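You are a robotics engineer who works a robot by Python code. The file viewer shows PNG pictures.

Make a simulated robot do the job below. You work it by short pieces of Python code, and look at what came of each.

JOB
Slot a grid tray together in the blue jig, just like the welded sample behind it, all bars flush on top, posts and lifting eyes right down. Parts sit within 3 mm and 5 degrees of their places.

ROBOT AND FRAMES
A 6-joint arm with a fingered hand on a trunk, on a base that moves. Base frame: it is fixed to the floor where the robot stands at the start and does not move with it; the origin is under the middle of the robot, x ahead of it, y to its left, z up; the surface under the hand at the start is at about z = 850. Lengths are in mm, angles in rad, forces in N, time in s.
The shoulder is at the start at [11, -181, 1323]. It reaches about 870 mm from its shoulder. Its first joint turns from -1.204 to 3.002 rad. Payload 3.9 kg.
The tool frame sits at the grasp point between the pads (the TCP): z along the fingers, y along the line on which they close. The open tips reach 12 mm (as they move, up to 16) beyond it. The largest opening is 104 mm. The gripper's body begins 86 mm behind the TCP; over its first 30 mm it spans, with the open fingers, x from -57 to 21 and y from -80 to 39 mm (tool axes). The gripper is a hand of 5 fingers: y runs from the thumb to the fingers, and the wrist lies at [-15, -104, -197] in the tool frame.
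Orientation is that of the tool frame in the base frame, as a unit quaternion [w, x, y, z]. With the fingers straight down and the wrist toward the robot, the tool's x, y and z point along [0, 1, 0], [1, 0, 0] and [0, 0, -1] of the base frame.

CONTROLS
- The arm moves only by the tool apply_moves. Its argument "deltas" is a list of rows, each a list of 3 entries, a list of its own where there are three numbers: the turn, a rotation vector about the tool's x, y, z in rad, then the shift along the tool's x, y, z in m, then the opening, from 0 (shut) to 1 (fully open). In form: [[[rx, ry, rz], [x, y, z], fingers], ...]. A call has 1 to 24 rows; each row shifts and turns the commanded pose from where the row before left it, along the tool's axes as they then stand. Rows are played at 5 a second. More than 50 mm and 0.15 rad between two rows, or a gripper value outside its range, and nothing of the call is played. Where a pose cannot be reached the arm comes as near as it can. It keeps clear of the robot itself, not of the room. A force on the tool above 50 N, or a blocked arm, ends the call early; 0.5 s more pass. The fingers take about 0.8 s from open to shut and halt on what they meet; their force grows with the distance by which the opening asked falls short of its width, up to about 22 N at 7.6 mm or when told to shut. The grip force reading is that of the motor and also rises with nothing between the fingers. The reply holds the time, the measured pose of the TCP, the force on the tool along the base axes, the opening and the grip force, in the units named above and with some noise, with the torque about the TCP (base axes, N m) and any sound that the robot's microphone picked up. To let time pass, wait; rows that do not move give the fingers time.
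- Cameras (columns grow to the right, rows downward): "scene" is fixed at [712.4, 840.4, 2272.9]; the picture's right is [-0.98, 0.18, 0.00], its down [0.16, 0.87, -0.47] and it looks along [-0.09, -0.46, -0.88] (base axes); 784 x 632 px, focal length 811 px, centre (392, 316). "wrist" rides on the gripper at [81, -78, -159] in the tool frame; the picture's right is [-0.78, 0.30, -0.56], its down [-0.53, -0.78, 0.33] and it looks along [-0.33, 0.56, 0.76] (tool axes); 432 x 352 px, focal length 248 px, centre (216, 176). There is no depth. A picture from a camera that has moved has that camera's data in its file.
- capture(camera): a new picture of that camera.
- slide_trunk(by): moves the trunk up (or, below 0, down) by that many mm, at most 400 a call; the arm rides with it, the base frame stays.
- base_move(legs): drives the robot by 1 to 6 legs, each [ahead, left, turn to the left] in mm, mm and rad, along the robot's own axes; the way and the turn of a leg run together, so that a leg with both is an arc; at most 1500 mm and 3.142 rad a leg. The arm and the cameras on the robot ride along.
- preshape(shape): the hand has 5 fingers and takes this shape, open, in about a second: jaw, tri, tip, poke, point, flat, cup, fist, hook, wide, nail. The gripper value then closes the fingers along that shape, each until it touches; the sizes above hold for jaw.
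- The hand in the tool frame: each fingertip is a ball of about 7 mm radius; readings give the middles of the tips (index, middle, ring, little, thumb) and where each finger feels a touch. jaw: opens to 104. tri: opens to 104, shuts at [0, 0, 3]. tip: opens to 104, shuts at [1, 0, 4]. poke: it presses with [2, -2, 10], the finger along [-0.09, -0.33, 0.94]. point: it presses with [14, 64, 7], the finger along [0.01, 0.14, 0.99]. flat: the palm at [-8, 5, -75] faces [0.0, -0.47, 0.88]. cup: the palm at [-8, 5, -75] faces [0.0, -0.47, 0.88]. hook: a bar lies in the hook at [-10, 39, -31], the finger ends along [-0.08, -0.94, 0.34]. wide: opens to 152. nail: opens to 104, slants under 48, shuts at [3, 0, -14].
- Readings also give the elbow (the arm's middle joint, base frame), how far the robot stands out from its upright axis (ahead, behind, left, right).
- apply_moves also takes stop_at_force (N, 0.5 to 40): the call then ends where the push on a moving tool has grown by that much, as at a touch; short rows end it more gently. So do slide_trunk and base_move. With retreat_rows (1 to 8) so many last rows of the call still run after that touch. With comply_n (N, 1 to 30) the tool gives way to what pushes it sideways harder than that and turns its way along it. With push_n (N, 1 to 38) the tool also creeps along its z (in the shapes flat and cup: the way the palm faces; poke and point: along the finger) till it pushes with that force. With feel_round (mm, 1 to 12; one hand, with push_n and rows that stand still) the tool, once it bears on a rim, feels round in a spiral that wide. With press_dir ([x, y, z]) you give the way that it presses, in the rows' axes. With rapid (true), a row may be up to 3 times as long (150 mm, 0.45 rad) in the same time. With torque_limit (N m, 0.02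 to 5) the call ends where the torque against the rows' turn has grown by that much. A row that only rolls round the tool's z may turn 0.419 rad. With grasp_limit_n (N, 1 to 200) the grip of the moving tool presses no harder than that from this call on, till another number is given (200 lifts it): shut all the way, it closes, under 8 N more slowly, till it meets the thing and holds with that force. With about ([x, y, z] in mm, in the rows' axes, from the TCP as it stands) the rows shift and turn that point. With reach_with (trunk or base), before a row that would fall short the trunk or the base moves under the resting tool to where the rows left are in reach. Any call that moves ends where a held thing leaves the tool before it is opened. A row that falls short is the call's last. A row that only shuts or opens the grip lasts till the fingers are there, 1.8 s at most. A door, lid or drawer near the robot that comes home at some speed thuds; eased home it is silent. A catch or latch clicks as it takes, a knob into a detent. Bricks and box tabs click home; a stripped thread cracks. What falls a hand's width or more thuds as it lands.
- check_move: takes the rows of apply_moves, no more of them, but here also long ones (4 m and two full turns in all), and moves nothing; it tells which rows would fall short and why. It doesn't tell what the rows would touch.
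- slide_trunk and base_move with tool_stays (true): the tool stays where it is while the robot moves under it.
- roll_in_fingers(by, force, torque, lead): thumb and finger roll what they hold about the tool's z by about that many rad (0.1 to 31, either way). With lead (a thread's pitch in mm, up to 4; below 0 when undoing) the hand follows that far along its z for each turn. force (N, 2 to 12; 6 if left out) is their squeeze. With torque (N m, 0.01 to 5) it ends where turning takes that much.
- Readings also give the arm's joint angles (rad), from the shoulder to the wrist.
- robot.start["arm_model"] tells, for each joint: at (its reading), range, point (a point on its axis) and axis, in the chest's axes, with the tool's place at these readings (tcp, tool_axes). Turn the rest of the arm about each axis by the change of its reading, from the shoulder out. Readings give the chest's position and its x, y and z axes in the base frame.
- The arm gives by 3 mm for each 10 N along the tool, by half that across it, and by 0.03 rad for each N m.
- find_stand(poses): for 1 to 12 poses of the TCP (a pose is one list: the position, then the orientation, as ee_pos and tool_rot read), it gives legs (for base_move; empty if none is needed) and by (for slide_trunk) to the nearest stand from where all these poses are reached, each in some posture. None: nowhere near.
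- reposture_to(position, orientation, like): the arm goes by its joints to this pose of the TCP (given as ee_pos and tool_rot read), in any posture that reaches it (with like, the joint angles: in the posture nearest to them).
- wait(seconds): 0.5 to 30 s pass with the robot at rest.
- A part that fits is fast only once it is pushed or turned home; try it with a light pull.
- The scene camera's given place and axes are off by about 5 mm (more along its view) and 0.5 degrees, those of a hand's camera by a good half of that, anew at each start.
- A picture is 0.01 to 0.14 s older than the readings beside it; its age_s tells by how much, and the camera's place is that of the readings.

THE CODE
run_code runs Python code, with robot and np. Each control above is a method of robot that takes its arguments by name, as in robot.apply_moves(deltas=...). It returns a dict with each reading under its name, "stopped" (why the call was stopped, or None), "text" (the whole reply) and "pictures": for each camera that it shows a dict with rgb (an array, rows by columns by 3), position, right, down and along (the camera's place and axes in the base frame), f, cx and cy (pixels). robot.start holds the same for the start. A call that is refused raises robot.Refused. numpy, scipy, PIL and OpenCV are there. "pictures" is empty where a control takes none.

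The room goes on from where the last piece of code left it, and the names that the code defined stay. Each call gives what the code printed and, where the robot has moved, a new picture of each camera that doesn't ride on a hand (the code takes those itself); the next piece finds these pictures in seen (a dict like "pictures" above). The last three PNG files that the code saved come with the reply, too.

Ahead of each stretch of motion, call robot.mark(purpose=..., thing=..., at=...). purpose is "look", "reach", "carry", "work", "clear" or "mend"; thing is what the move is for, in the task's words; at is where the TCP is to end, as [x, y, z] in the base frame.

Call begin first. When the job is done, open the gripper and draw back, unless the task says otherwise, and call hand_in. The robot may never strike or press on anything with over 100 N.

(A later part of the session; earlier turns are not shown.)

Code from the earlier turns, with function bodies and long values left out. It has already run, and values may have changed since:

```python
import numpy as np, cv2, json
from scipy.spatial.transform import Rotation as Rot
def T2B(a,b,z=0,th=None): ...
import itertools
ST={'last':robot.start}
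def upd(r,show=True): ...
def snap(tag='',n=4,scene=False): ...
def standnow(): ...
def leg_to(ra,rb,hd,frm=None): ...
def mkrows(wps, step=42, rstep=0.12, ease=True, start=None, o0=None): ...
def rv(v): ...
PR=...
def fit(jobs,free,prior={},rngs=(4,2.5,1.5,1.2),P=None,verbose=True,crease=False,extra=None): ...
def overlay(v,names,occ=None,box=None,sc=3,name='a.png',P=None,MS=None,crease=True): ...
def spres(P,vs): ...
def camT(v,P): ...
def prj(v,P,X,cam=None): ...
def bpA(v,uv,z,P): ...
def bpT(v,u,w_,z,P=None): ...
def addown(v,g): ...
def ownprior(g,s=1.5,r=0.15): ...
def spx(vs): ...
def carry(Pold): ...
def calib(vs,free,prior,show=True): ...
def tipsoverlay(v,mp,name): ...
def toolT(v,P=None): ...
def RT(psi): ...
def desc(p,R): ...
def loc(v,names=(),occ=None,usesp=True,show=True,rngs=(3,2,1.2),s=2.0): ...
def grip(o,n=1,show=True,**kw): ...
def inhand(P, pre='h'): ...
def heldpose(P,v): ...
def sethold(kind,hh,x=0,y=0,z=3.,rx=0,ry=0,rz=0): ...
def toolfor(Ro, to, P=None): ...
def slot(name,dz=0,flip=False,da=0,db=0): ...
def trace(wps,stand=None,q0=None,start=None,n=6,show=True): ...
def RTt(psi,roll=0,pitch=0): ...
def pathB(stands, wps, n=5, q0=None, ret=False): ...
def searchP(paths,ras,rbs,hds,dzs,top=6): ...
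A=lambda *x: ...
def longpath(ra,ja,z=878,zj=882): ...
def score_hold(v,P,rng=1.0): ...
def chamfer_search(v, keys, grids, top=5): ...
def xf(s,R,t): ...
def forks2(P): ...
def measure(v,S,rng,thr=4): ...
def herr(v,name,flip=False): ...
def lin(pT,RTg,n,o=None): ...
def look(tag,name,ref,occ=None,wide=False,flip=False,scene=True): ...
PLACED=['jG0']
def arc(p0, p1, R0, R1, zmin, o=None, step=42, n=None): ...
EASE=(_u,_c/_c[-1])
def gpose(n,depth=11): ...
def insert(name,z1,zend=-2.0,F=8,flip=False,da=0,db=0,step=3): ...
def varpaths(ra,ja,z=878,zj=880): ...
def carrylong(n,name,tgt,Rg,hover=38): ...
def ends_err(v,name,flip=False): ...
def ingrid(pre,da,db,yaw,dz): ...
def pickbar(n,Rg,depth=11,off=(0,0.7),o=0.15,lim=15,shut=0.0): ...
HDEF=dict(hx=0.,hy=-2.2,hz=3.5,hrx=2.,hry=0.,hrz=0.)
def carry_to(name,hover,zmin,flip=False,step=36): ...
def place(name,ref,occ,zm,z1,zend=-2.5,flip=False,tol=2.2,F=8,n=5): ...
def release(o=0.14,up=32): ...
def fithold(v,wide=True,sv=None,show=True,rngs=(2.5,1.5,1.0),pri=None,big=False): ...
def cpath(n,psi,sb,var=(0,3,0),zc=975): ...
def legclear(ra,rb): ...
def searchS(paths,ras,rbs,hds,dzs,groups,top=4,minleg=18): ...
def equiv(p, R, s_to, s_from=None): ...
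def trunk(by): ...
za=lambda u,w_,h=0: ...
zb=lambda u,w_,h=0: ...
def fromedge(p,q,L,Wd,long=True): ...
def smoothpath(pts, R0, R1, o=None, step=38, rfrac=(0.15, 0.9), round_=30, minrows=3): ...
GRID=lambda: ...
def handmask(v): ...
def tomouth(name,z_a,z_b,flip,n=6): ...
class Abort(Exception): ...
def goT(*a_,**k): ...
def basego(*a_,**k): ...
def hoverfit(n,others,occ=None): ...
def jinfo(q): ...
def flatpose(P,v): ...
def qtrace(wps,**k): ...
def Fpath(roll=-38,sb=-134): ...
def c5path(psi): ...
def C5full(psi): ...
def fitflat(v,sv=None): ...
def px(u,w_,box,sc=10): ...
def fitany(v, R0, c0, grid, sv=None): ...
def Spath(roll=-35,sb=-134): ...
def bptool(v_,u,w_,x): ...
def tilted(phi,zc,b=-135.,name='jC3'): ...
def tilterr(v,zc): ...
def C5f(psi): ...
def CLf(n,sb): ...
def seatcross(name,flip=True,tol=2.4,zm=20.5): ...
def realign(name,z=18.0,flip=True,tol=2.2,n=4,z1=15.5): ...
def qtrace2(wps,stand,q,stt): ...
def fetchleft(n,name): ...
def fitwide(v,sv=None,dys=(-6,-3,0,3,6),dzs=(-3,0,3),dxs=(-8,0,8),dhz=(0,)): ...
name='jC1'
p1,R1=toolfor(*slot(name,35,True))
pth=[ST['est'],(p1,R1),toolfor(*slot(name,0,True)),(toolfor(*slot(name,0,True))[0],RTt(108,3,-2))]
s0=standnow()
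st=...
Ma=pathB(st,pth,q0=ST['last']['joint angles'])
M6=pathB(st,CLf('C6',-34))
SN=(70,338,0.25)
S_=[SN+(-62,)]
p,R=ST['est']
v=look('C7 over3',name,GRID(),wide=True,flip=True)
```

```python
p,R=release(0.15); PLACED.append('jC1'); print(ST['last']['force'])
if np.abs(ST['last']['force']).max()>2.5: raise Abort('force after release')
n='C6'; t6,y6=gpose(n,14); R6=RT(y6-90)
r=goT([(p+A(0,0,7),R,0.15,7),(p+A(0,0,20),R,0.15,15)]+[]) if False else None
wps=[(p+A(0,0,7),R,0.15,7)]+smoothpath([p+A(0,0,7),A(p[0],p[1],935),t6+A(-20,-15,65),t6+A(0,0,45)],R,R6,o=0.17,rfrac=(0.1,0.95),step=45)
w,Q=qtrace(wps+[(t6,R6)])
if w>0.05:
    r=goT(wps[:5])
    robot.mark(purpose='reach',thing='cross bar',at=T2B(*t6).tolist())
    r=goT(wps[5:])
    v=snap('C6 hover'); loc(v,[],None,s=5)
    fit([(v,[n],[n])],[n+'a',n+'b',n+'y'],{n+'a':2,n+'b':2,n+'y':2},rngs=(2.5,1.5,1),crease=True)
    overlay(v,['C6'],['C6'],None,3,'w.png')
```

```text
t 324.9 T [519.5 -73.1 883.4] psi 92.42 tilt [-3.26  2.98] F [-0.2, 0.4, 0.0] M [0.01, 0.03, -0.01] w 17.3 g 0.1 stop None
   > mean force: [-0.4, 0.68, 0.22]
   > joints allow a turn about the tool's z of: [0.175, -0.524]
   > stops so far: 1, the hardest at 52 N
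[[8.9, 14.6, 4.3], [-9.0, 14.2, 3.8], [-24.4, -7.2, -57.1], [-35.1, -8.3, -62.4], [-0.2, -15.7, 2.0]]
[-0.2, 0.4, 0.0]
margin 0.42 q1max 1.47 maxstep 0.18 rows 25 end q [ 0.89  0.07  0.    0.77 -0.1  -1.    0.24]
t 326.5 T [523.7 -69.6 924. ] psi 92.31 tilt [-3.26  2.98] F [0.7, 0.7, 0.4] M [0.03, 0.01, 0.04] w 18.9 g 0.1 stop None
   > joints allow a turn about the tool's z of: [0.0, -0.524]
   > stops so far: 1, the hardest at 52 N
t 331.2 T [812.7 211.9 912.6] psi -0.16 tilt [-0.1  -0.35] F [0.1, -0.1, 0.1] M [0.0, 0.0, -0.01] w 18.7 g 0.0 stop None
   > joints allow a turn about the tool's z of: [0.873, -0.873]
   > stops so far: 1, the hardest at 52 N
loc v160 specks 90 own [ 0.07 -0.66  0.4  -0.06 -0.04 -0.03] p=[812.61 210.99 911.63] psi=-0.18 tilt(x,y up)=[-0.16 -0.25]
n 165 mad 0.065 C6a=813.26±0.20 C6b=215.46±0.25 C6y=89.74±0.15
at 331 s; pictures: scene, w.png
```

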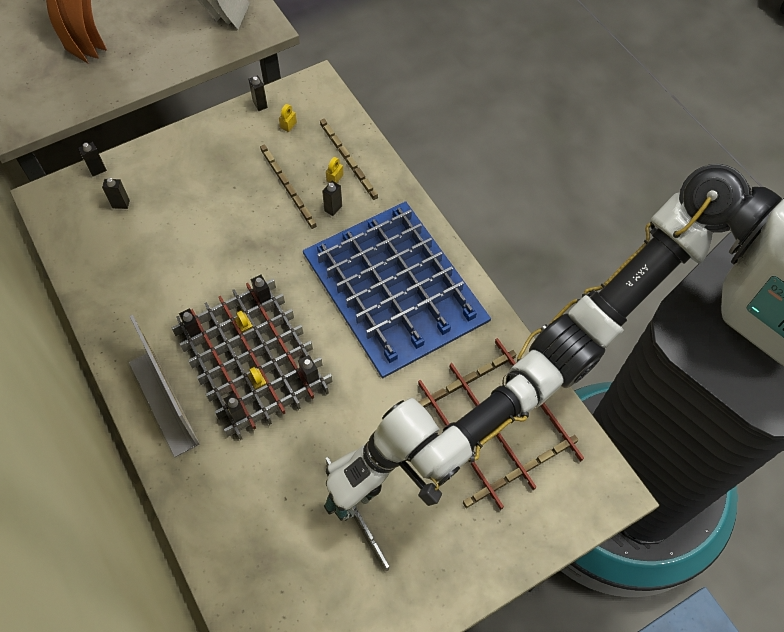

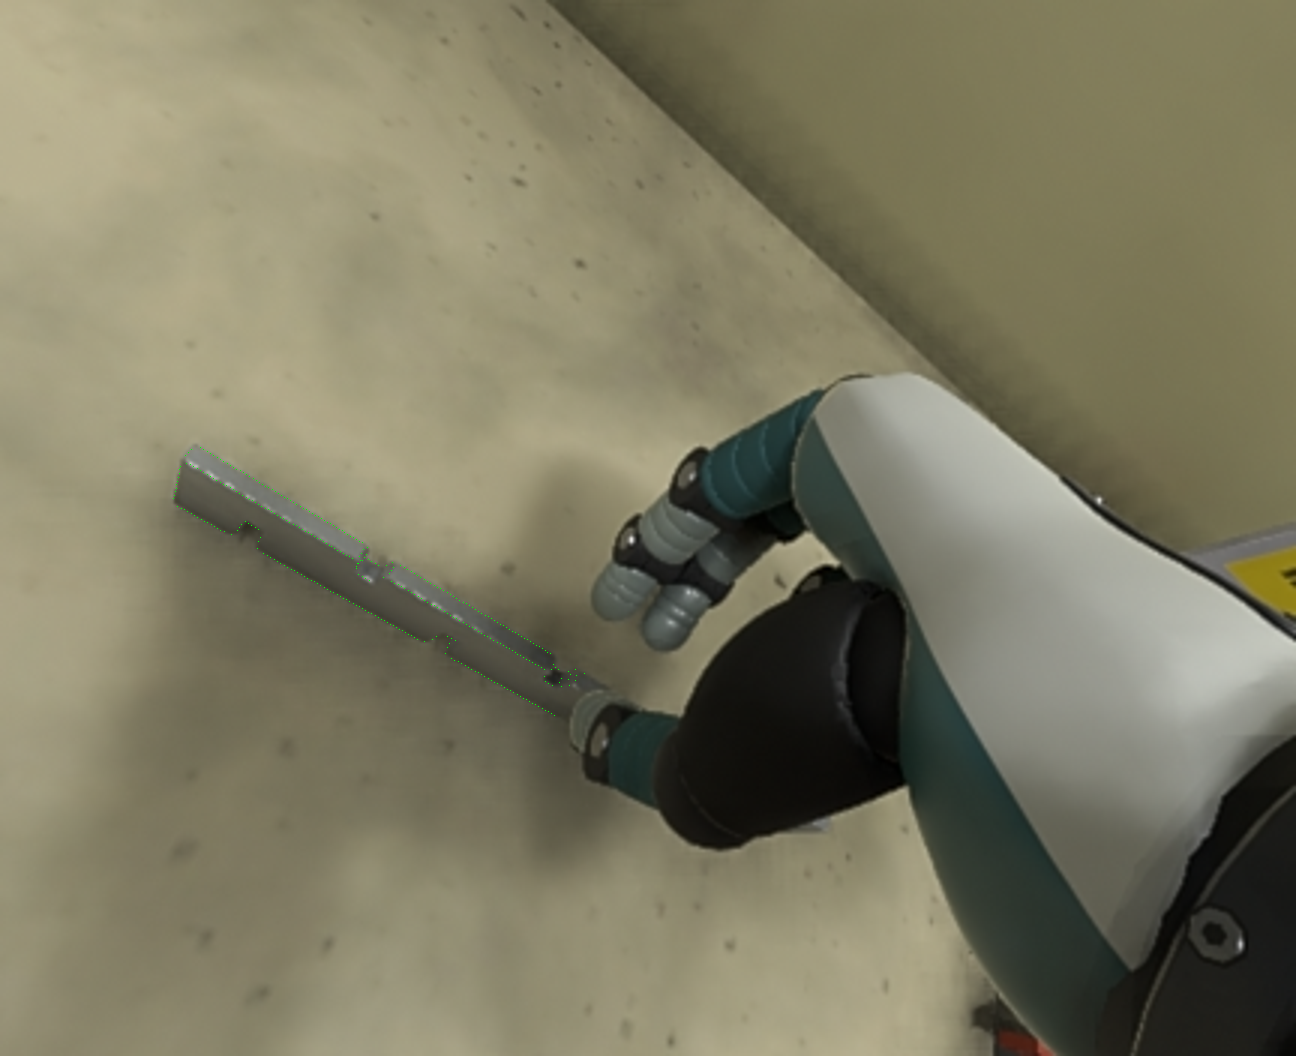

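```python
def smooth24(pts,R0,R1,o=None,n=24,rfrac=(0,0.92),round_=30):
    pts=[np.asarray(p,float) for p in pts]; dense=[pts[0]]
    for i in range(1,len(pts)-1):
        a_,b_,c_=pts[i-1],pts[i],pts[i+1]; r1=min(round_,np.linalg.norm(b_-a_)/2); r2=min(round_,np.linalg.norm(c_-b_)/2)
        u=b_+(a_-b_)/np.linalg.norm(a_-b_)*r1; w_=b_+(c_-b_)/np.linalg.norm(c_-b_)*r2
        dense+=[(1-t)**2*u+2*t*(1-t)*b_+t*t*w_ for t in np.linspace(0,1,9)]
    dense=np.array(dense+[pts[-1]]); s=np.r_[0,np.cumsum(np.linalg.norm(np.diff(dense,axis=0),axis=1))]; L=s[-1]
    d=Rot.from_matrix(R0.T@R1).as_rotvec(); out=[]; ss=lambda x:(lambda y:y*y*(3-2*y))(np.clip(x,0,1))
    for i in range(1,n+1):
        f_=np.interp(i/n,*EASE); p=np.array([np.interp(f_*L,s,dense[:,k]) for k in range(3)])
        out.append((p,R0@rv(d*ss((i/n-rfrac[0])/(rfrac[1]-rfrac[0]))),o,49))
    return out
name='jC0'; Rg=RT(PR[n+'y']-90)
tgt=pickbar(n,Rg,depth=14,off=(0,1.5),o=0.17)
if tgt is None: raise Abort('touch on the way down')
robot.mark(purpose='carry',thing='cross bar',at=T2B(*toolfor(*slot(name,0,flip=True))[0]).tolist())
r=goT([(tgt+A(0,0,12),Rg,None,6),(tgt+A(0,0,50),Rg,None,14)])
v=snap(n+' lifted'); loc(v,[],None); fithold(v,wide=True)
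p,R=ST['est']; pS,RS=toolfor(*slot(name,39,flip=True)); print(desc(pS,RS))
d=pS-p; wps=smooth24([p,p+A(d[0]*0.14,d[1]*0.06,18),A(pS[0]-d[0]*0.1,pS[1]-d[1]*0.15,936),pS],R,RS)
print(len(mkrows(wps,42,start=ST['est'])))
w,Q=qtrace(wps+[toolfor(*slot(name,0,flip=True))])
if w<0.03: raise Abort('margin')
r=goT(wps)
v=look(n+' over',name,GRID(),wide=True,flip=True); overlay(v,GRID()+['h'],GRID()+['h'],None,3,'w.png')
```

```text
t 333.3 T [814.5 218.4 870.8] psi -0.16 tilt [-0.1  -0.35] F [0.1, -0.2, 0.1] M [-0.04, 0.03, 0.03] w 18.7 g 0.0 stop None
   > joints allow a turn about the tool's z of: [0.698, -0.698]
   > stops so far: 1, the hardest at 52 N
t 335.5 T [814.9 218.5 870.9] psi -0.16 tilt [-0.1  -0.35] F [-0.3, -0.5, 0.2] M [0.02, 0.01, -0.01] w 0.3 g 14.7 stop None
   > mean force: [0.19, 0.18, -0.03]
   > touch: [[8.9, 1.1, 3.6], [-9.3, 1.0, 3.6], -, -, [0.1, -4.7, 3.1]]
   > joints allow a turn about the tool's z of: [0.698, -0.698]
   > stops so far: 1, the hardest at 52 N
[[7.6, 5.9, 4.9], [-9.3, 5.5, 4.0], [-24.7, -6.3, -64.4], [-36.4, -6.5, -70.2], [0.3, -9.4, 3.5]]
t 337.1 T [816.7 216.5 922.5] psi -0.16 tilt [-0.1  -0.35] F [-0.2, -0.5, -3.0] M [0.02, 0.02, 0.0] w 0.3 g 14.9 stop None
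   > touch: [[8.2, 0.7, 4.3], [-9.1, 0.3, 3.9], -, -, [-0.1, -3.5, 2.8]]
   > joints allow a turn about the tool's z of: [0.873, -0.873]
   > stops so far: 1, the hardest at 52 N
loc v161 specks 86 own [ 0.06  0.42 -0.61 -0.18 -0.13 -0.08] p=[816.06 215.67 920.96] psi=-0.18 tilt(x,y up)=[-0.18 -0.24]
held 133.7 {'hx': -1.46, 'hy': -3.22, 'hz': 2.45, 'hrx': 1.38, 'hry': 0.35, 'hrz': 0.86}
p=[517.79 -30.81 920.5 ] psi=91.11 tilt(x,y up)=[-0.36  1.38]
24
margin 0.42 q1max 1.46 maxstep 0.19 rows 25 end q [-0.1   1.27  0.    1.58  1.94 -1.33 -1.46]
t 343.0 T [515.8 -29.5 919.3] psi 91.17 tilt [-0.47  1.31] F [0.7, 0.0, -2.1] M [0.0, -0.01, 0.0] w 0.2 g 14.8 stop None
   > touch: [[6.8, 1.4, 4.4], [-8.9, 1.3, 3.9], -, -, [-1.5, -3.4, 2.7]]
   > joints allow a turn about the tool's z of: [0.0, -0.524]
   > stops so far: 1, the hardest at 52 N
loc v162 specks 14 own [ 0.55  0.59 -0.85  0.33 -0.24 -0.01] p=[516.34 -26.68 918.  ] psi=91.08 tilt(x,y up)=[-0.62  1.78]
held 147.9 {'hx': -1.84, 'hy': -3.17, 'hz': 3.06, 'hrx': 2.79, 'hry': 1.19, 'hrz': -0.18}
  with scene {'hx': -1.81, 'hy': -2.96, 'hz': 3.58, 'hrx': 2.96, 'hry': 1.14, 'hrz': -0.14}
bottom centre off [-1.21  3.94 35.89] rot(a,b,z) deg [-1.02  0.56  1.  ] ends [array([-1.18,  2.03, 36.97]), array([-1.24,  5.85, 34.8 ])]
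at 343 s; pictures: scene, w.png
```

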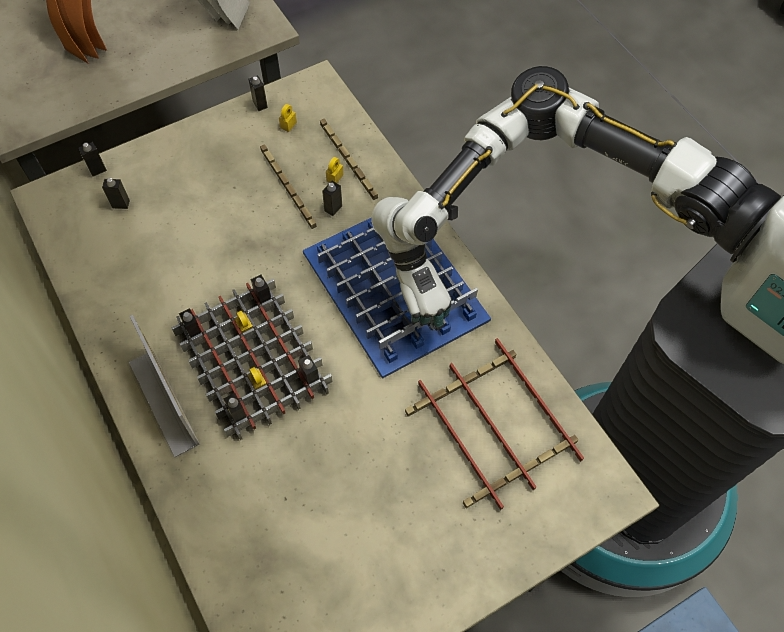

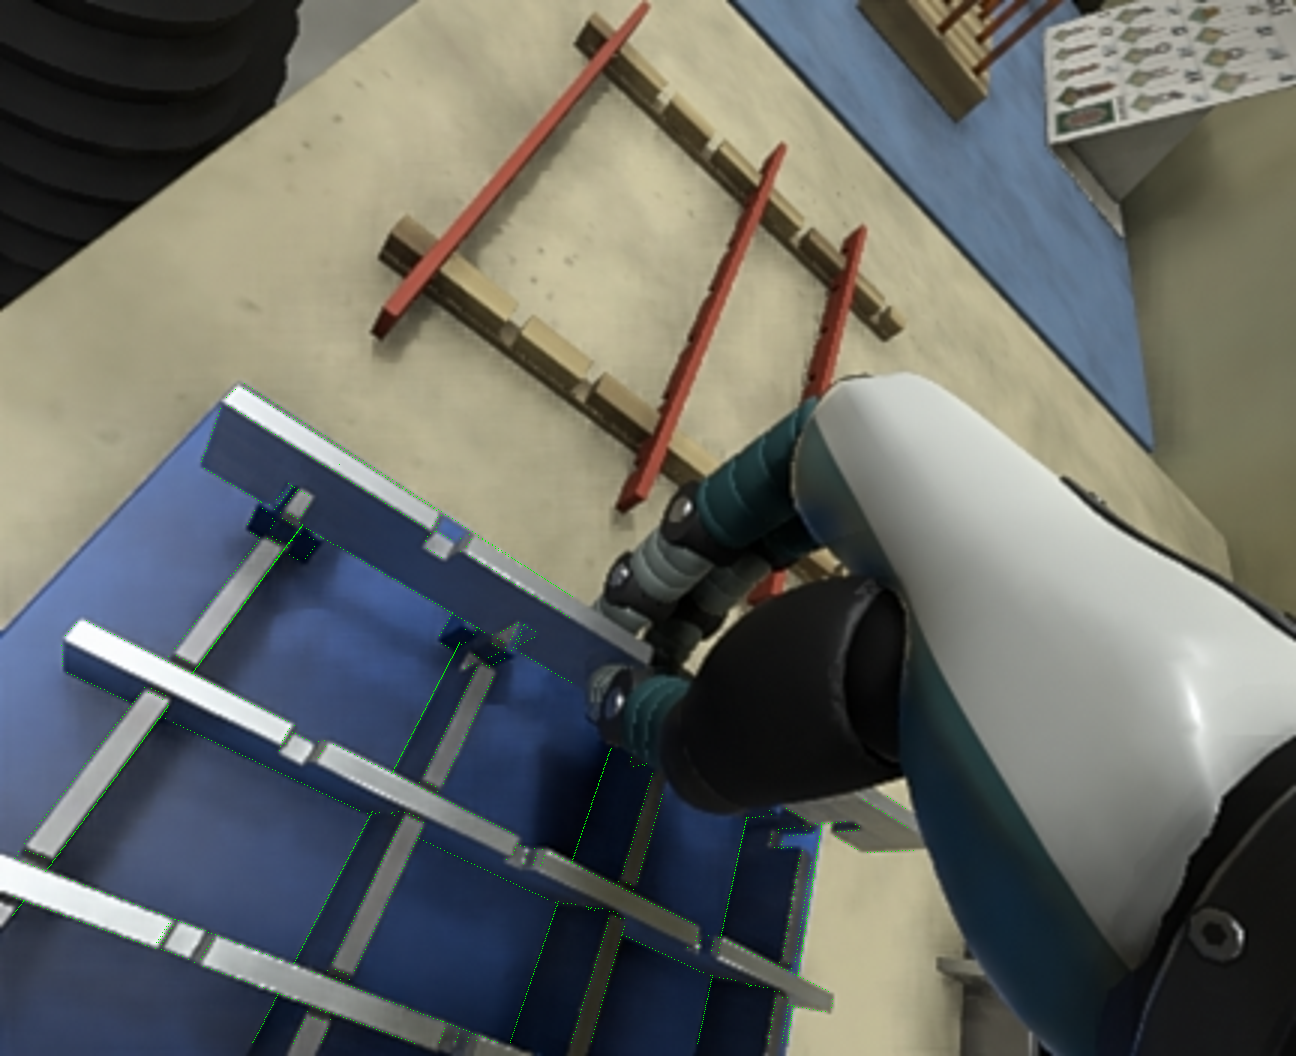

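```python
r=seatcross('jC0')
```

```text
t 345.0 T [518.3 -33.  903.3] psi 90.14 tilt [-1.06  2.72] F [-0.7, 0.6, -2.3] M [-0.02, 0.05, 0.01] w 0.0 g 14.8 stop None
   > touch: [[9.5, 0.0, 3.9], [-9.9, 0.8, 3.9], -, -, [-0.8, -4.9, 2.6]]
   > joints allow a turn about the tool's z of: [0.0, -0.524]
   > stops so far: 1, the hardest at 52 N
loc v164 specks 15 own [ 1.63  0.53 -0.84  0.42 -0.19 -0.05] p=[517.94 -29.99 902.4 ] psi=90.10 tilt(x,y up)=[-1.22  3.12]
held 158.2 {'hx': -2.14, 'hy': -4.04, 'hz': 3.56, 'hrx': 1.73, 'hry': 2.61, 'hrz': -0.98}
  with scene {'hx': -2.04, 'hy': -3.8, 'hz': 4.16, 'hrx': 1.9, 'hry': 2.56, 'hrz': -0.95}
bottom centre off [ 0.46  0.47 19.7 ] rot(a,b,z) deg [1.38 1.37 0.86] ends [array([ 0.51, -1.21, 22.28]), array([ 0.41,  2.15, 17.12])]
ends err 1.89
t 347.4 T [516.5 -32.9 883.4] psi 89.1 tilt [-2.41  1.23] F [1.9, 0.6, 2.3] M [-0.02, 0.0, -0.01] w 0.0 g 15.3 stop None
   > touch: [[8.7, 1.0, 3.9], [-10.5, 0.2, 4.3], -, -, [-0.6, -5.4, 2.3]]
   > joints allow a turn about the tool's z of: [0.175, -0.698]
   > stops so far: 1, the hardest at 52 N
loc v166 specks 11 own [ 1.89  1.8  -0.54  0.18 -0.14 -0.13] p=[516.47 -30.07 882.57] psi=89.11 tilt(x,y up)=[-2.66  1.44]
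held 141.4 {'hx': -2.37, 'hy': -4.24, 'hz': 3.05, 'hrx': 2.06, 'hry': 2.61, 'hrz': -1.11}
  with scene {'hx': -2.25, 'hy': -3.88, 'hz': 3.9, 'hrx': 2.23, 'hry': 2.64, 'hrz': -1.11}
bottom centre off [-0.39 -0.5   0.54] rot(a,b,z) deg [-0.64 -0.06 -0.08] ends [array([-0.39, -0.35,  0.43]), array([-0.39, -0.66,  0.66])]
at 347 s; pictures: scene, w.png
```

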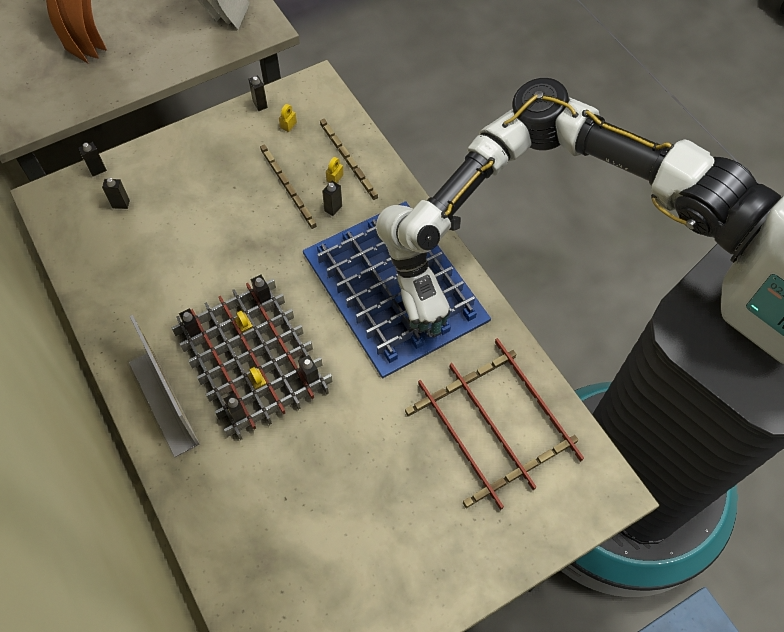

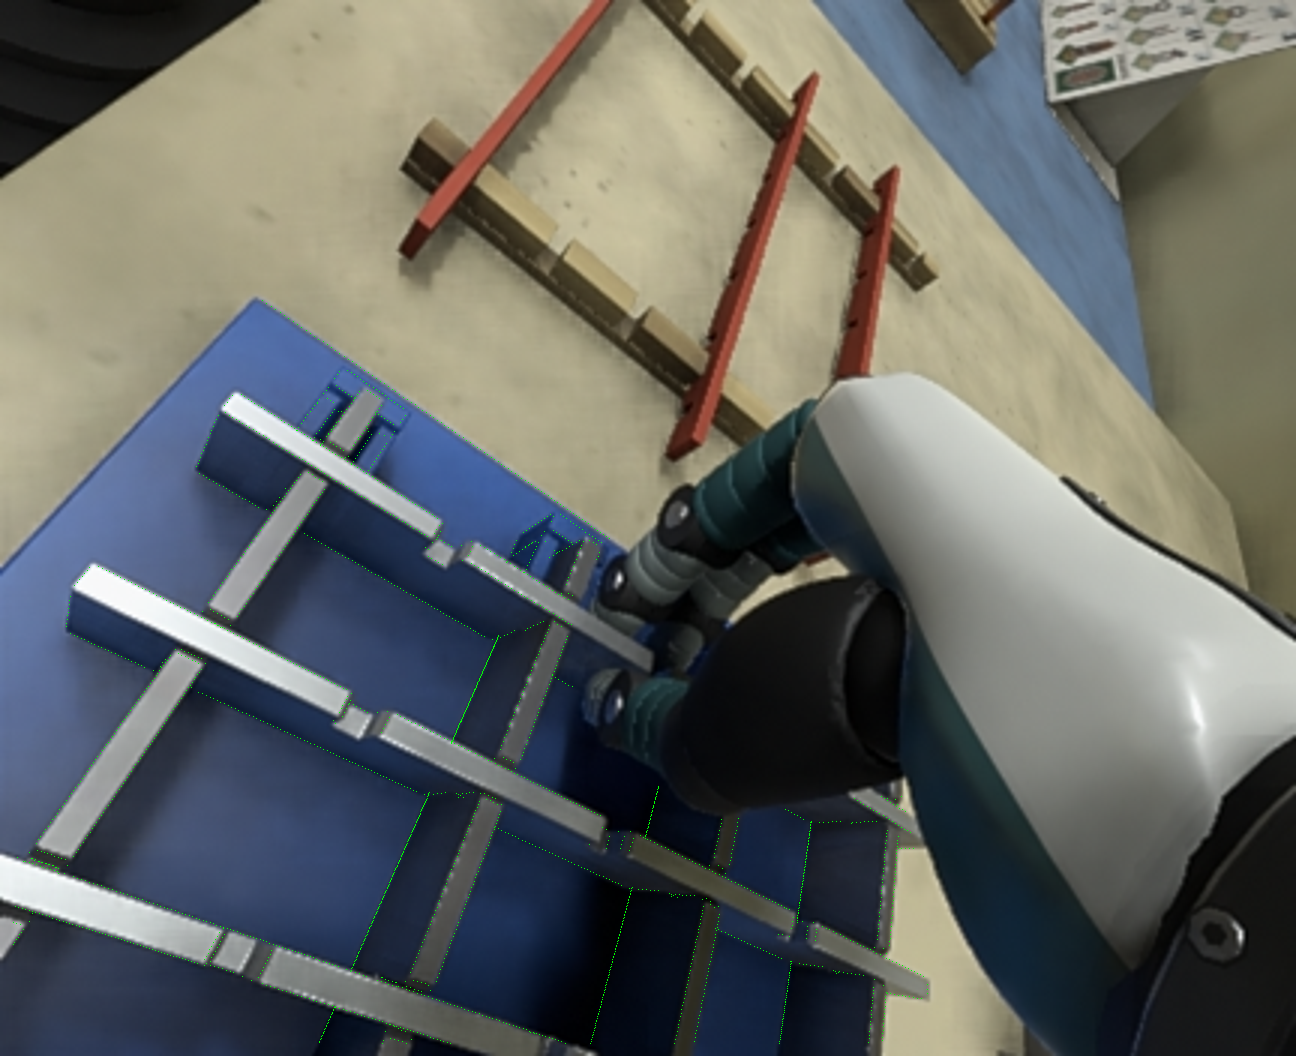

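```python
p,R=release(0.15); PLACED.append('jC0'); print(ST['last']['force'])
print({n:[round(float(PR[n+k]),2) for k in 'aby'] for n in ('R1','R2','R3')}, gpose('R1',4.3), slot('jR1')[1], PR['Hr'])
def Rf(n,name):
    a,b=PR[n+'a'],PR[n+'b']; sa=slot(name)[1][0]
    return [(A(a,b,910),RT(0)),(A(a,b,871),RT(0)),(A(a,b,925),RT(0)),(A(sa,-154,925),RT(0)),(A(sa,-154,896),RTt(4,4)),(A(sa,-154,896),RTt(-5,4))]
st=list(itertools.product([-170,-130,-90,-50,-10,30,70],[280,320,360,400,440],[0.1,0.2,0.3,0.4],[-60,0]))
st=[s for s in st if legclear(*s[:2])>=18]
MM=np.array([pathB(st,Rf(n,name)).min(1) for n,name in (('R1','jR2'),('R2','jR1'),('R3','jR0'))]).T
print('now',[pathB([standnow()],Rf(n,name)).round(2) for n,name in (('R1','jR2'),('R2','jR1'),('R3','jR0'))])
for lab,m in (('all',MM.min(1)),('R1R2',MM[:,:2].min(1)),('R2R3',MM[:,1:].min(1))):
    print(lab)
    for dz in (-60,0):
        for i in [i for i in np.argsort(-m) if st[i][3]==dz][:3]: print('  ',st[i],MM[i].round(2))
```

```text
t 349.1 T [516.1 -33.  883.2] psi 89.1 tilt [-2.52  1.21] F [0.5, 0.0, -0.1] M [0.01, 0.01, 0.02] w 17.7 g 0.1 stop None
   > mean force: [1.16, 0.21, 0.5]
   > joints allow a turn about the tool's z of: [0.0, -0.698]
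   > stops so far: 1, the hardest at 52 N
[[9.0, 16.8, 3.4], [-9.9, 14.7, 4.6], [-25.3, -7.9, -58.0], [-36.1, -8.7, -63.0], [0.2, -16.8, 2.9]]
[0.5, 0.0, -0.1]
{'R1': [589.09, 196.28, 90.18], 'R2': [519.04, 196.04, 90.18], 'R3': [414.01, 195.82, 90.24]} (array([589.08743321, 196.28454979, 871.62387014]), np.float64(90.18140679296138)) [ 519.84527772 -153.93923718  878.20037005] 14.77984699852371
now [array([[-0.04, -0.06, -0.03, -1.71, -1.67, -1.76]]), array([[-0.13, -0.13, -0.14, -3.06, -2.3 , -3.11]]), array([[-0.07, -0.14, -0.11, -2.25, -1.77, -1.68]])]
all
   (-130, 280, 0.3, -60) [ 0.36  0.07 -0.18]
   (-90, 320, 0.2, -60) [ 0.22 -0.03 -0.27]
   (-50, 360, 0.1, -60) [ 0.11 -0.07 -0.31]
   (-90, 320, 0.3, 0) [ 0.2   0.06 -0.03]
   (-10, 400, 0.1, 0) [ 0.02 -0.01 -0.04]
   (-50, 360, 0.2, 0) [ 0.1   0.02 -0.05]
R1R2
   (-130, 280, 0.4, -60) [ 0.35  0.14 -1.38]
   (-130, 320, 0.4, -60) [ 0.24  0.14 -1.51]
   (-90, 360, 0.3, -60) [ 0.26  0.09 -1.46]
   (-90, 320, 0.4, 0) [ 0.27  0.23 -1.09]
   (-50, 360, 0.3, 0) [ 0.2   0.19 -0.99]
   (-10, 400, 0.2, 0) [ 0.16  0.17 -1.03]
R2R3
   (-170, 320, 0.3, -60) [-1.    0.26  0.03]
   (-170, 280, 0.4, -60) [-0.55  0.25  0.01]
   (-130, 360, 0.2, -60) [-0.97  0.16 -0.01]
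   (-170, 320, 0.4, 0) [-1.14  0.16  0.21]
   (-50, 400, 0.2, 0) [-0.73  0.16  0.16]
   (-130, 360, 0.3, 0) [-1.01  0.16  0.18]
at 349 s; pictures: scene
```

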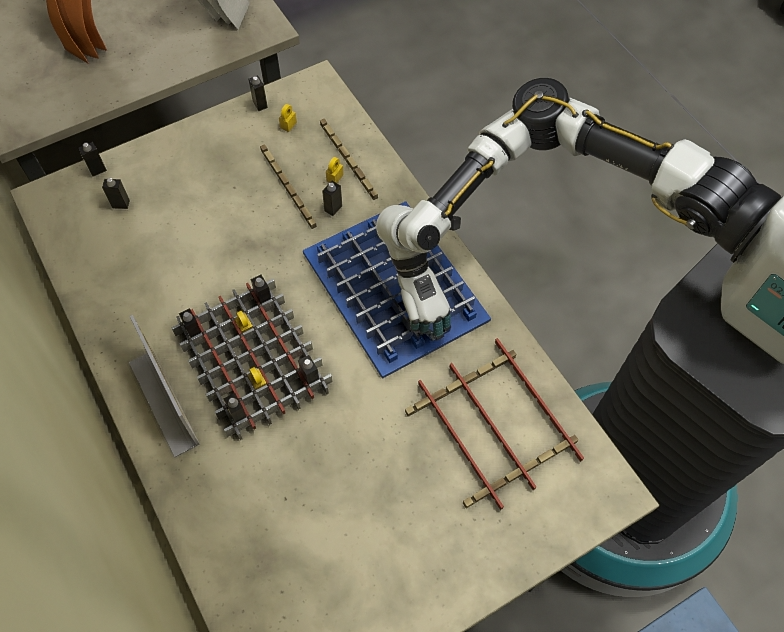

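```python
st=list(itertools.product([-190,-160,-130,-100,-70,-40],[280,300,320,340,360,380],[0.25,0.3,0.35,0.4,0.45],[0]))
MM=np.array([pathB(st,Rf(n,name)).min(1) for n,name in (('R1','jR2'),('R2','jR1'),('R3','jR0'))]).T
for lab,m in (('R1R2',MM[:,:2].min(1)),('R3',MM[:,2])):
    print(lab)
    for i in np.argsort(-m)[:5]: print('  ',st[i],MM[i].round(2))
```

```text
R1R2
   (-70, 360, 0.35, 0) [ 0.27  0.28 -1.28]
   (-40, 380, 0.3, 0) [ 0.26  0.27 -1.36]
   (-100, 320, 0.4, 0) [ 0.29  0.23 -1.11]
   (-70, 340, 0.35, 0) [ 0.23  0.2  -1.18]
   (-130, 280, 0.45, 0) [ 0.34  0.2  -0.89]
R3
   (-160, 380, 0.4, 0) [-1.37 -0.9   0.35]
   (-190, 340, 0.45, 0) [-1.5  -0.82  0.35]
   (-190, 360, 0.45, 0) [-1.58 -0.96  0.34]
   (-190, 360, 0.4, 0) [-1.6  -1.    0.33]
   (-160, 380, 0.35, 0) [-1.51 -0.91  0.32]
at 349 s; pictures: none, as the robot has not moved
```

```python
s0=standnow(); SN=(-70,360,0.35); n='R1'
t1,y1=gpose(n,4.3); R1_=RT(y1-90)
pa,Ra=equiv(p+A(0,0,8),R,s0,s_from=SN+(s0[3]+60,)); print('after trunk+drive',desc(pa,Ra),s0)
wp2=smooth24([pa,t1+A(-15,-15,65),t1+A(0,0,40)],Ra,R1_,o=0.15,n=22,rfrac=(0,0.95))
W,Q2=qtrace2(wp2+[(t1,R1_)],SN+(0,),ST['last']['joint angles'],(pa,Ra)); print(Q2.round(2))
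```

```text
after trunk+drive p=[406.56  36.69 948.06] psi=94.62 tilt(x,y up)=[-2.59  1.75] (np.float64(72.54959907988697), np.float64(336.11659535546244), np.float64(0.2571701373571171), -61.700000000000045)
  margin 0.29 q1max 1.35 maxstep 0.16 rows 23 [ 0.41  0.27  0.    1.3   0.06 -1.1   0.31]
[[-0.21  1.35  0.    1.6   2.03 -1.19 -1.48]
 [-0.2   1.35  0.    1.6   2.02 -1.17 -1.45]
 [-0.2   1.34  0.    1.62  1.99 -1.14 -1.39]
 [-0.18  1.32  0.    1.63  1.95 -1.11 -1.3 ]
 [-0.16  1.28  0.    1.65  1.89 -1.08 -1.2 ]
 [-0.13  1.24  0.    1.67  1.79 -1.05 -1.06]
 [-0.11  1.19  0.    1.7   1.68 -1.03 -0.92]
 [-0.08  1.13  0.    1.72  1.55 -1.01 -0.76]
 [-0.05  1.06  0.    1.75  1.4  -1.02 -0.59]
 [-0.01  0.98  0.    1.76  1.24 -1.04 -0.43]
 [ 0.03  0.9   0.    1.77  1.08 -1.08 -0.29]
 [ 0.08  0.8   0.    1.76  0.92 -1.13 -0.17]
 [ 0.14  0.71  0.    1.74  0.77 -1.18 -0.07]
 [ 0.19  0.62  0.    1.72  0.63 -1.22  0.01]
 [ 0.24  0.54  0.    1.68  0.5  -1.25  0.08]
 [ 0.3   0.47  0.    1.63  0.38 -1.27  0.14]
 [ 0.34  0.4   0.    1.57  0.28 -1.28  0.19]
 [ 0.38  0.35  0.    1.51  0.19 -1.27  0.24]
 [ 0.4   0.32  0.    1.47  0.14 -1.25  0.28]
 [ 0.41  0.3   0.    1.44  0.1  -1.24  0.3 ]
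 [ 0.42  0.29  0.    1.42  0.08 -1.22  0.31]
 [ 0.42  0.29  0.    1.41  0.08 -1.22  0.31]
 [ 0.41  0.27  0.    1.3   0.06 -1.1   0.31]]
at 349 s; pictures: none, as the robot has not moved
```

```python
robot.mark(purpose='clear',thing='cross bar',at=T2B(*(p+A(0,0,85))).tolist())
r=goT([(p+A(0,0,6),R,0.15,7),(p+A(0,0,16),R,0.15,12),(p+A(0,0,23),R,0.15,12)])
r=trunk(-s0[3]); print(standnow())
ST['thing']='red bar'; robot.mark(purpose='reach',thing='red bar',at=T2B(*t1).tolist())
r=basego(*SN)
v=snap('after drive'); loc(v,['R1','R2','R3'],['R1','R2','R3'],s=8,rngs=(5,3,1.5)); p,R=ST['est']
wp2=smooth24([p,t1+A(-15,-15,65),t1+A(0,0,38)],R,R1_,o=0.15,n=20,rfrac=(0,0.95))
w,Q=qtrace(wp2)
if w>0.05:
    r=goT(wp2)
    v=hoverfit('R1',['R2','R3','s1','s2'])
    overlay(v,['R1','R2','R3'],['R1','R2','R3'],None,3,'w.png')
```

```text
t 350.3 T [516.  -32.6 902.7] psi 89.21 tilt [-2.52  1.21] F [0.0, -0.3, -1.3] M [-0.03, 0.04, -0.01] w 16.5 g 0.1 stop None
   > joints allow a turn about the tool's z of: [0.0, -0.698]
   > stops so far: 1, the hardest at 52 N
t 351.7 T [515.4 -33.2 964.6] psi 89.1 tilt [-2.54  1.32] F [-0.1, -0.4, 0.0] M [0.0, 0.0, 0.0] w 16.5 g 0.1 stop None
   > stops so far: 1, the hardest at 52 N
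(np.float64(72.54959907988697), np.float64(336.11659535546244), np.float64(0.2571701373571171), 2.900000000000091)
t 353.7 T [405.9  33.2 964.8] psi 94.59 tilt [-2.6  1.2] F [0.5, -0.1, 0.6] M [-0.02, 0.0, -0.01] w 16.5 g 0.1 stop None
   > stops so far: 1, the hardest at 52 N
stand [-7.0940e+01  3.5988e+02  3.4000e-01  1.4000e+00] p=[403.4   33.32 964.76] psi=94.23 tilt(x,y up)=[-2.59  1.75]
loc v168 specks 24 own [ 1.22  4.61  0.92 -0.13 -0.05  0.06] p=[406.41  37.39 965.1 ] psi=94.46 tilt(x,y up)=[-2.51  1.16]
margin 0.3 q1max 1.39 maxstep 0.17 rows 20 end q [ 0.44  0.26  0.    1.39  0.06 -1.21  0.3 ]
t 359.0 T [589.  193.3 909.3] psi 0.34 tilt [-0.19  0.13] F [-0.2, 0.0, 0.6] M [0.01, 0.0, -0.02] w 16.5 g 0.1 stop None
   > joints allow a turn about the tool's z of: [1.745, -1.396]
   > stops so far: 1, the hardest at 52 N
t 359.5 T [589.8 194.3 908.5] psi 0.34 tilt [-0.19  0.13] F [-0.6, -0.2, -0.2] M [0.01, -0.02, 0.02] w 16.5 g 0.1 stop None
   > joints allow a turn about the tool's z of: [1.571, -1.396]
   > stops so far: 1, the hardest at 52 N
loc v169 specks 56 own [ 1.36  0.5   0.98 -0.05  0.09  0.02] p=[590.08 192.75 907.82] psi=0.46 tilt(x,y up)=[-0.17  0.12]
n 213 mad 0.064 R1a=589.14±0.07 R1b=196.62±0.30 R1y=90.20±0.04
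at 360 s; pictures: scene, w.png
```

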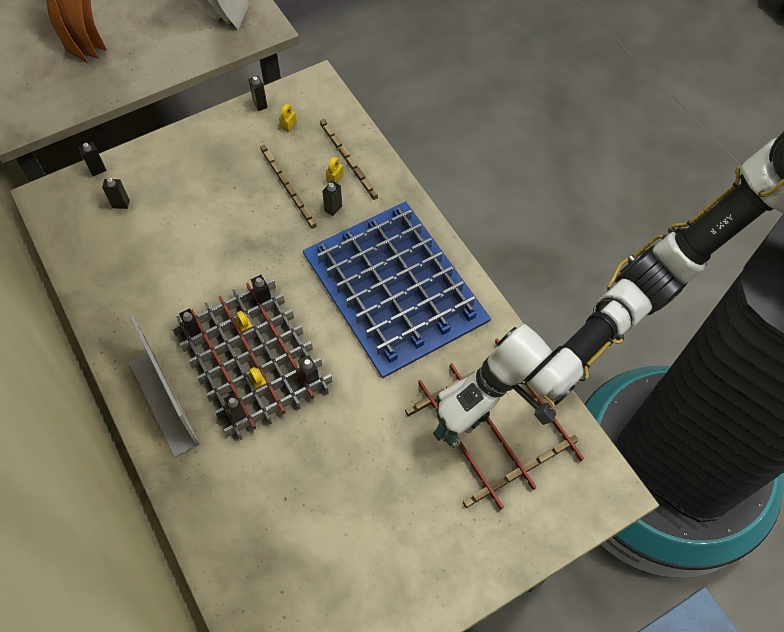

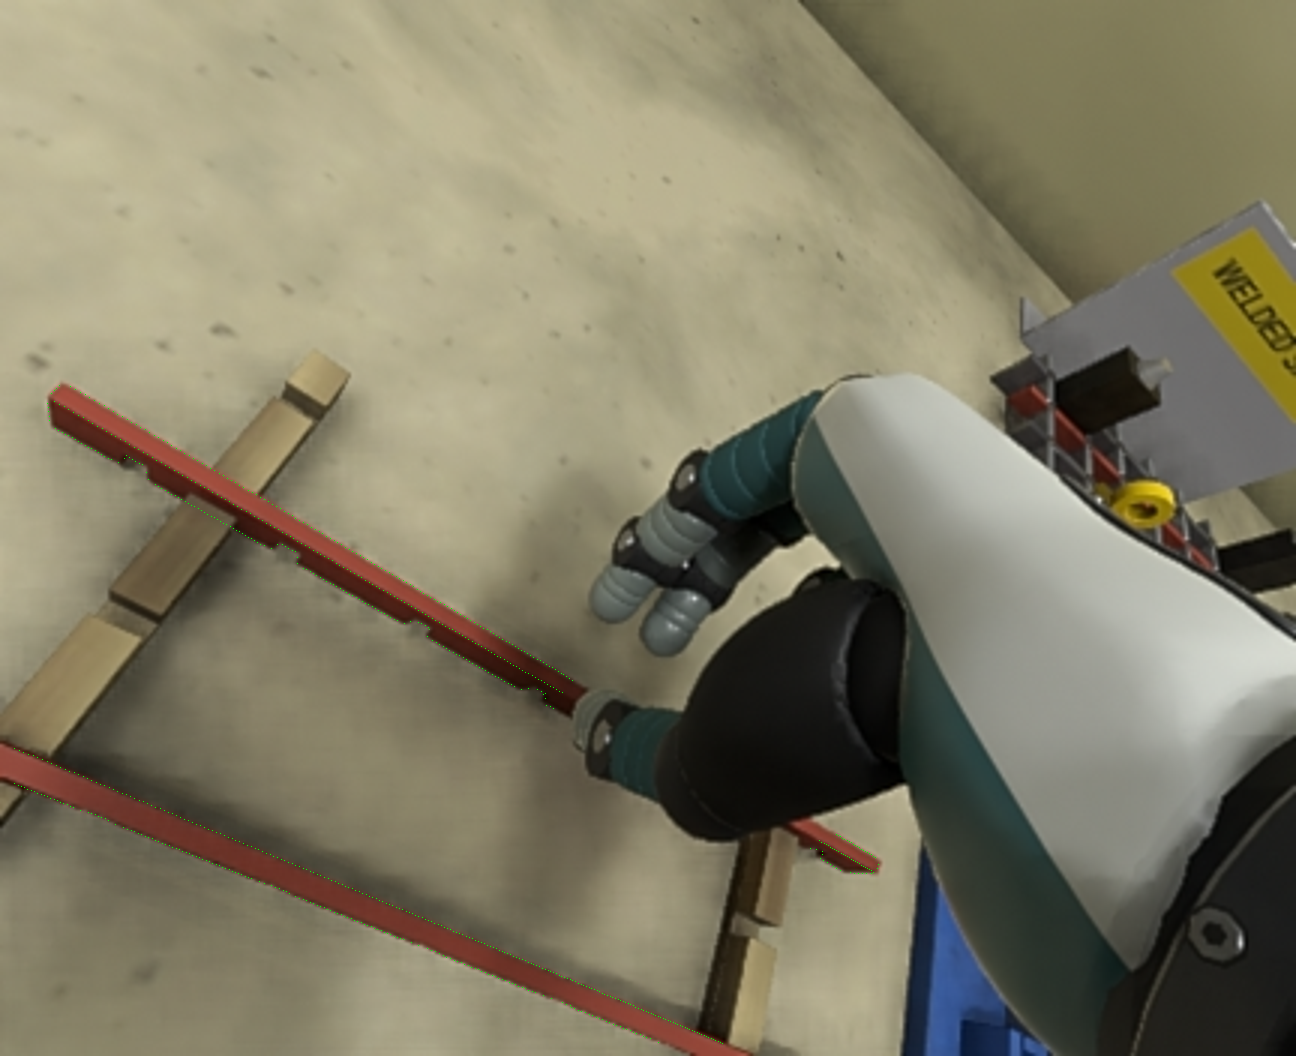

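```python
def pickred(n,others,depth=4.5,off=(-0.5,2.3),o=0.15,lim=14):
    tgt,y_=gpose(n,depth); Rg=RT(y_-90); tgt=tgt+Rg@A(off[0],off[1],0)
    r=goT([(tgt+A(0,0,14),Rg,o,12),(tgt,Rg,o,7)],stop_at_force=8)
    if r['stopped']: raise Abort('touch on the way down')
    v=snap(n+' grasp'); loc(v,[n]+others,[n]+others,s=3); p,R=ST['est']; e=tgt-p; print('to go',e.round(2))
    rows=[[[0,0,0],[0,0,0],0.0]]
    if abs(e[2])>0.6 or abs(e[1])>0.9: rows=[[[0,0,0],(R.T@e/1000).tolist(),o*0.75]]+rows; ST['est']=(tgt,R)
    r=upd(robot.apply_moves(deltas=rows+[rows[-1]],grasp_limit_n=lim)); ST['open']=0.0; print(r['fingertips'])
    sethold('red',PR['Hr']-depth); PR.update(HDEF); PR['hx']-=off[0]; PR['hy']=-2.5
    return ST['est']
p,R=pickred('R1',['R2','s1','s2'])
robot.mark(purpose='carry',thing='red bar',at=T2B(*toolfor(*slot('jR2',11.5))[0]).tolist())
r=goT([(p+A(0,0,14),R,None,4.5),(p+A(0,0,45),R,None,11)]); print(r['fingertips'])
v=snap('R1 lifted'); loc(v,['R2','s1','s2'],['R2','s1','s2','h']); fithold(v,wide=True)
overlay(v,['h','R2'],['h','R2'],None,3,'w.png')
```

```text
t 361.3 T [591.6 197.  873.8] psi -0.0 tilt [-0.09  0.07] F [-0.8, 0.1, -0.3] M [0.05, 0.03, -0.03] w 16.5 g 0.1 stop None
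   > joints allow a turn about the tool's z of: [1.571, -1.396]
   > stops so far: 1, the hardest at 52 N
loc v170 specks 42 own [ 0.54  0.17  0.11 -0.09 -0.03 -0.06] p=[591.07 195.93 872.65] psi=-0.06 tilt(x,y up)=[-0.19  0.02]
to go [ 0.38  0.19 -1.22]
t 362.8 T [591.4 196.9 871.7] psi -0.07 tilt [-0.09  0.07] F [-0.1, -0.4, 0.3] M [0.0, -0.03, 0.0] w 1.4 g 14.2 stop None
   > mean force: [0.17, 0.47, 0.54]
   > touch: [[9.2, 2.3, 4.0], [-8.2, 1.5, 2.9], -, -, [0.1, -2.7, 3.0]]
   > joints allow a turn about the tool's z of: [1.396, -1.222]
   > stops so far: 1, the hardest at 52 N
[[9.9, 7.2, 3.8], [-8.6, 7.5, 3.7], [-25.1, -6.9, -58.3], [-35.6, -7.8, -64.3], [0.3, -8.3, 2.3]]
t 364.6 T [591.8 195.4 915.5] psi 0.09 tilt [ 0.22 -0.29] F [-0.6, -1.0, -1.9] M [-0.02, 0.01, -0.01] w 1.1 g 13.7 stop None
   > touch: [[8.3, 1.7, 3.9], [-8.2, 2.5, 3.2], -, -, [0.4, -3.3, 3.0]]
   > joints allow a turn about the tool's z of: [1.745, -1.396]
   > stops so far: 1, the hardest at 52 N
[[9.9, 7.2, 3.8], [-8.8, 6.9, 3.0], [-24.6, -4.8, -64.9], [-36.6, -5.5, -69.5], [1.3, -8.0, 2.9]]
loc v171 specks 59 own [ 1.28  0.4   0.4  -0.12  0.06  0.04] p=[592.05 194.76 915.87] psi=-0.04 tilt(x,y up)=[ 0.17 -0.32]
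held 228.4 {'hx': 0.23, 'hy': -1.89, 'hz': 3.29, 'hrx': 4.45, 'hry': 0.78, 'hrz': -0.73}
at 365 s; pictures: scene, w.png
```

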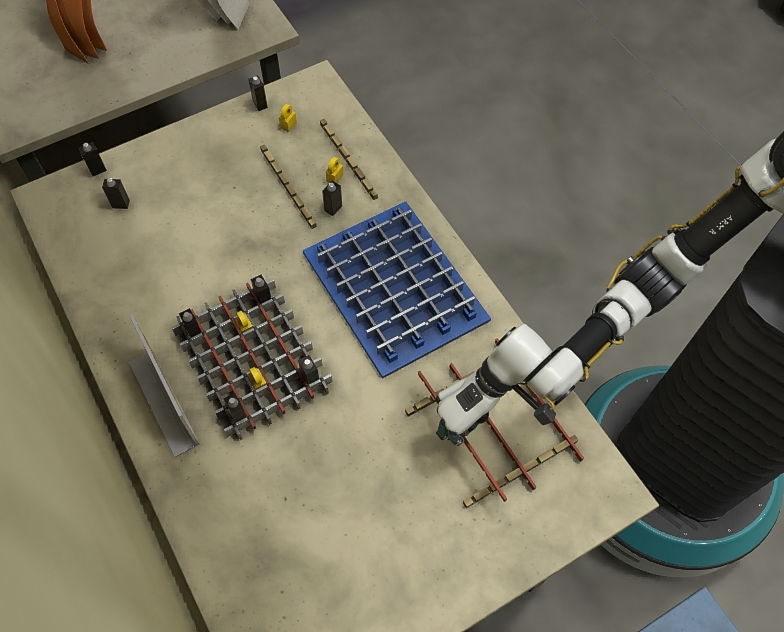

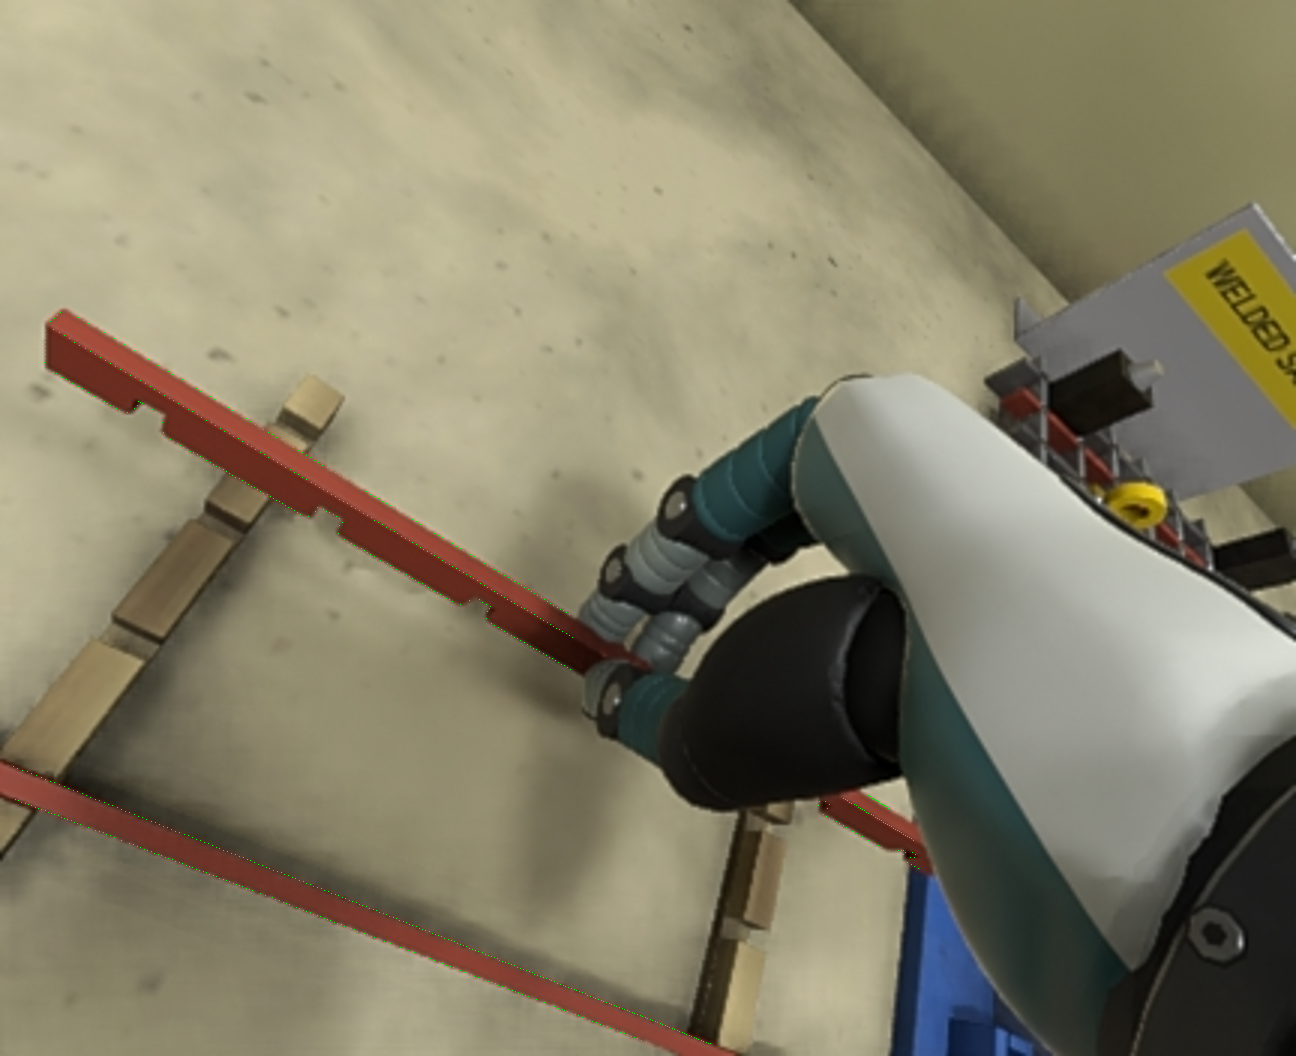

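```python
name='jR2'; p,R=ST['est']; pS,RS=toolfor(*slot(name,26)); print(desc(pS,RS))
wps=smooth24([p,A(p[0],p[1]-25,930),A(pS[0],pS[1]+40,930),pS],R,RS,n=16)
w,Q=qtrace(wps+[toolfor(*slot(name,10))])
r=goT(wps)
v=look('R1 over',name,GRID(),wide=True); overlay(v,GRID()+['h'],GRID()+['h'],None,3,'w.png')
```

```text
p=[ 581.47 -153.88  917.91] psi=-0.46 tilt(x,y up)=[-0.75  4.45]
margin 0.32 q1max 0.95 maxstep 0.1 rows 17 end q [ 0.37  0.92  0.    0.87  1.   -0.77 -0.27]
t 368.7 T [ 580.7 -151.3  919.4] psi -0.51 tilt [-0.85  4.54] F [-0.4, 0.0, -0.6] M [0.02, -0.03, 0.02] w 1.1 g 14.2 stop None
   > touch: [[9.6, 1.9, 3.7], [-8.9, 2.2, 2.6], -, -, [-0.2, -3.1, 3.1]]
   > joints allow a turn about the tool's z of: [1.571, -0.349]
   > stops so far: 1, the hardest at 52 N
loc v172 specks 19 own [ 0.62 -0.57  0.96 -0.03  0.11  0.06] p=[ 580.64 -152.49  918.71] psi=-0.49 tilt(x,y up)=[-0.79  4.48]
held 187.0 {'hx': -1.03, 'hy': -2.43, 'hz': 2.28, 'hrx': 4.17, 'hry': 2.02, 'hrz': -1.25}
  with scene {'hx': -0.14, 'hy': -2.32, 'hz': 2.56, 'hrx': 4.43, 'hry': 1.2, 'hrz': -0.84}
bottom centre off [-1.41  0.37 27.78] rot(a,b,z) deg [ 1.18 -0.31  0.53] ends [array([-2.71,  0.33, 30.65]), array([-0.11,  0.41, 24.91])]
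at 369 s; pictures: scene, w.png
```

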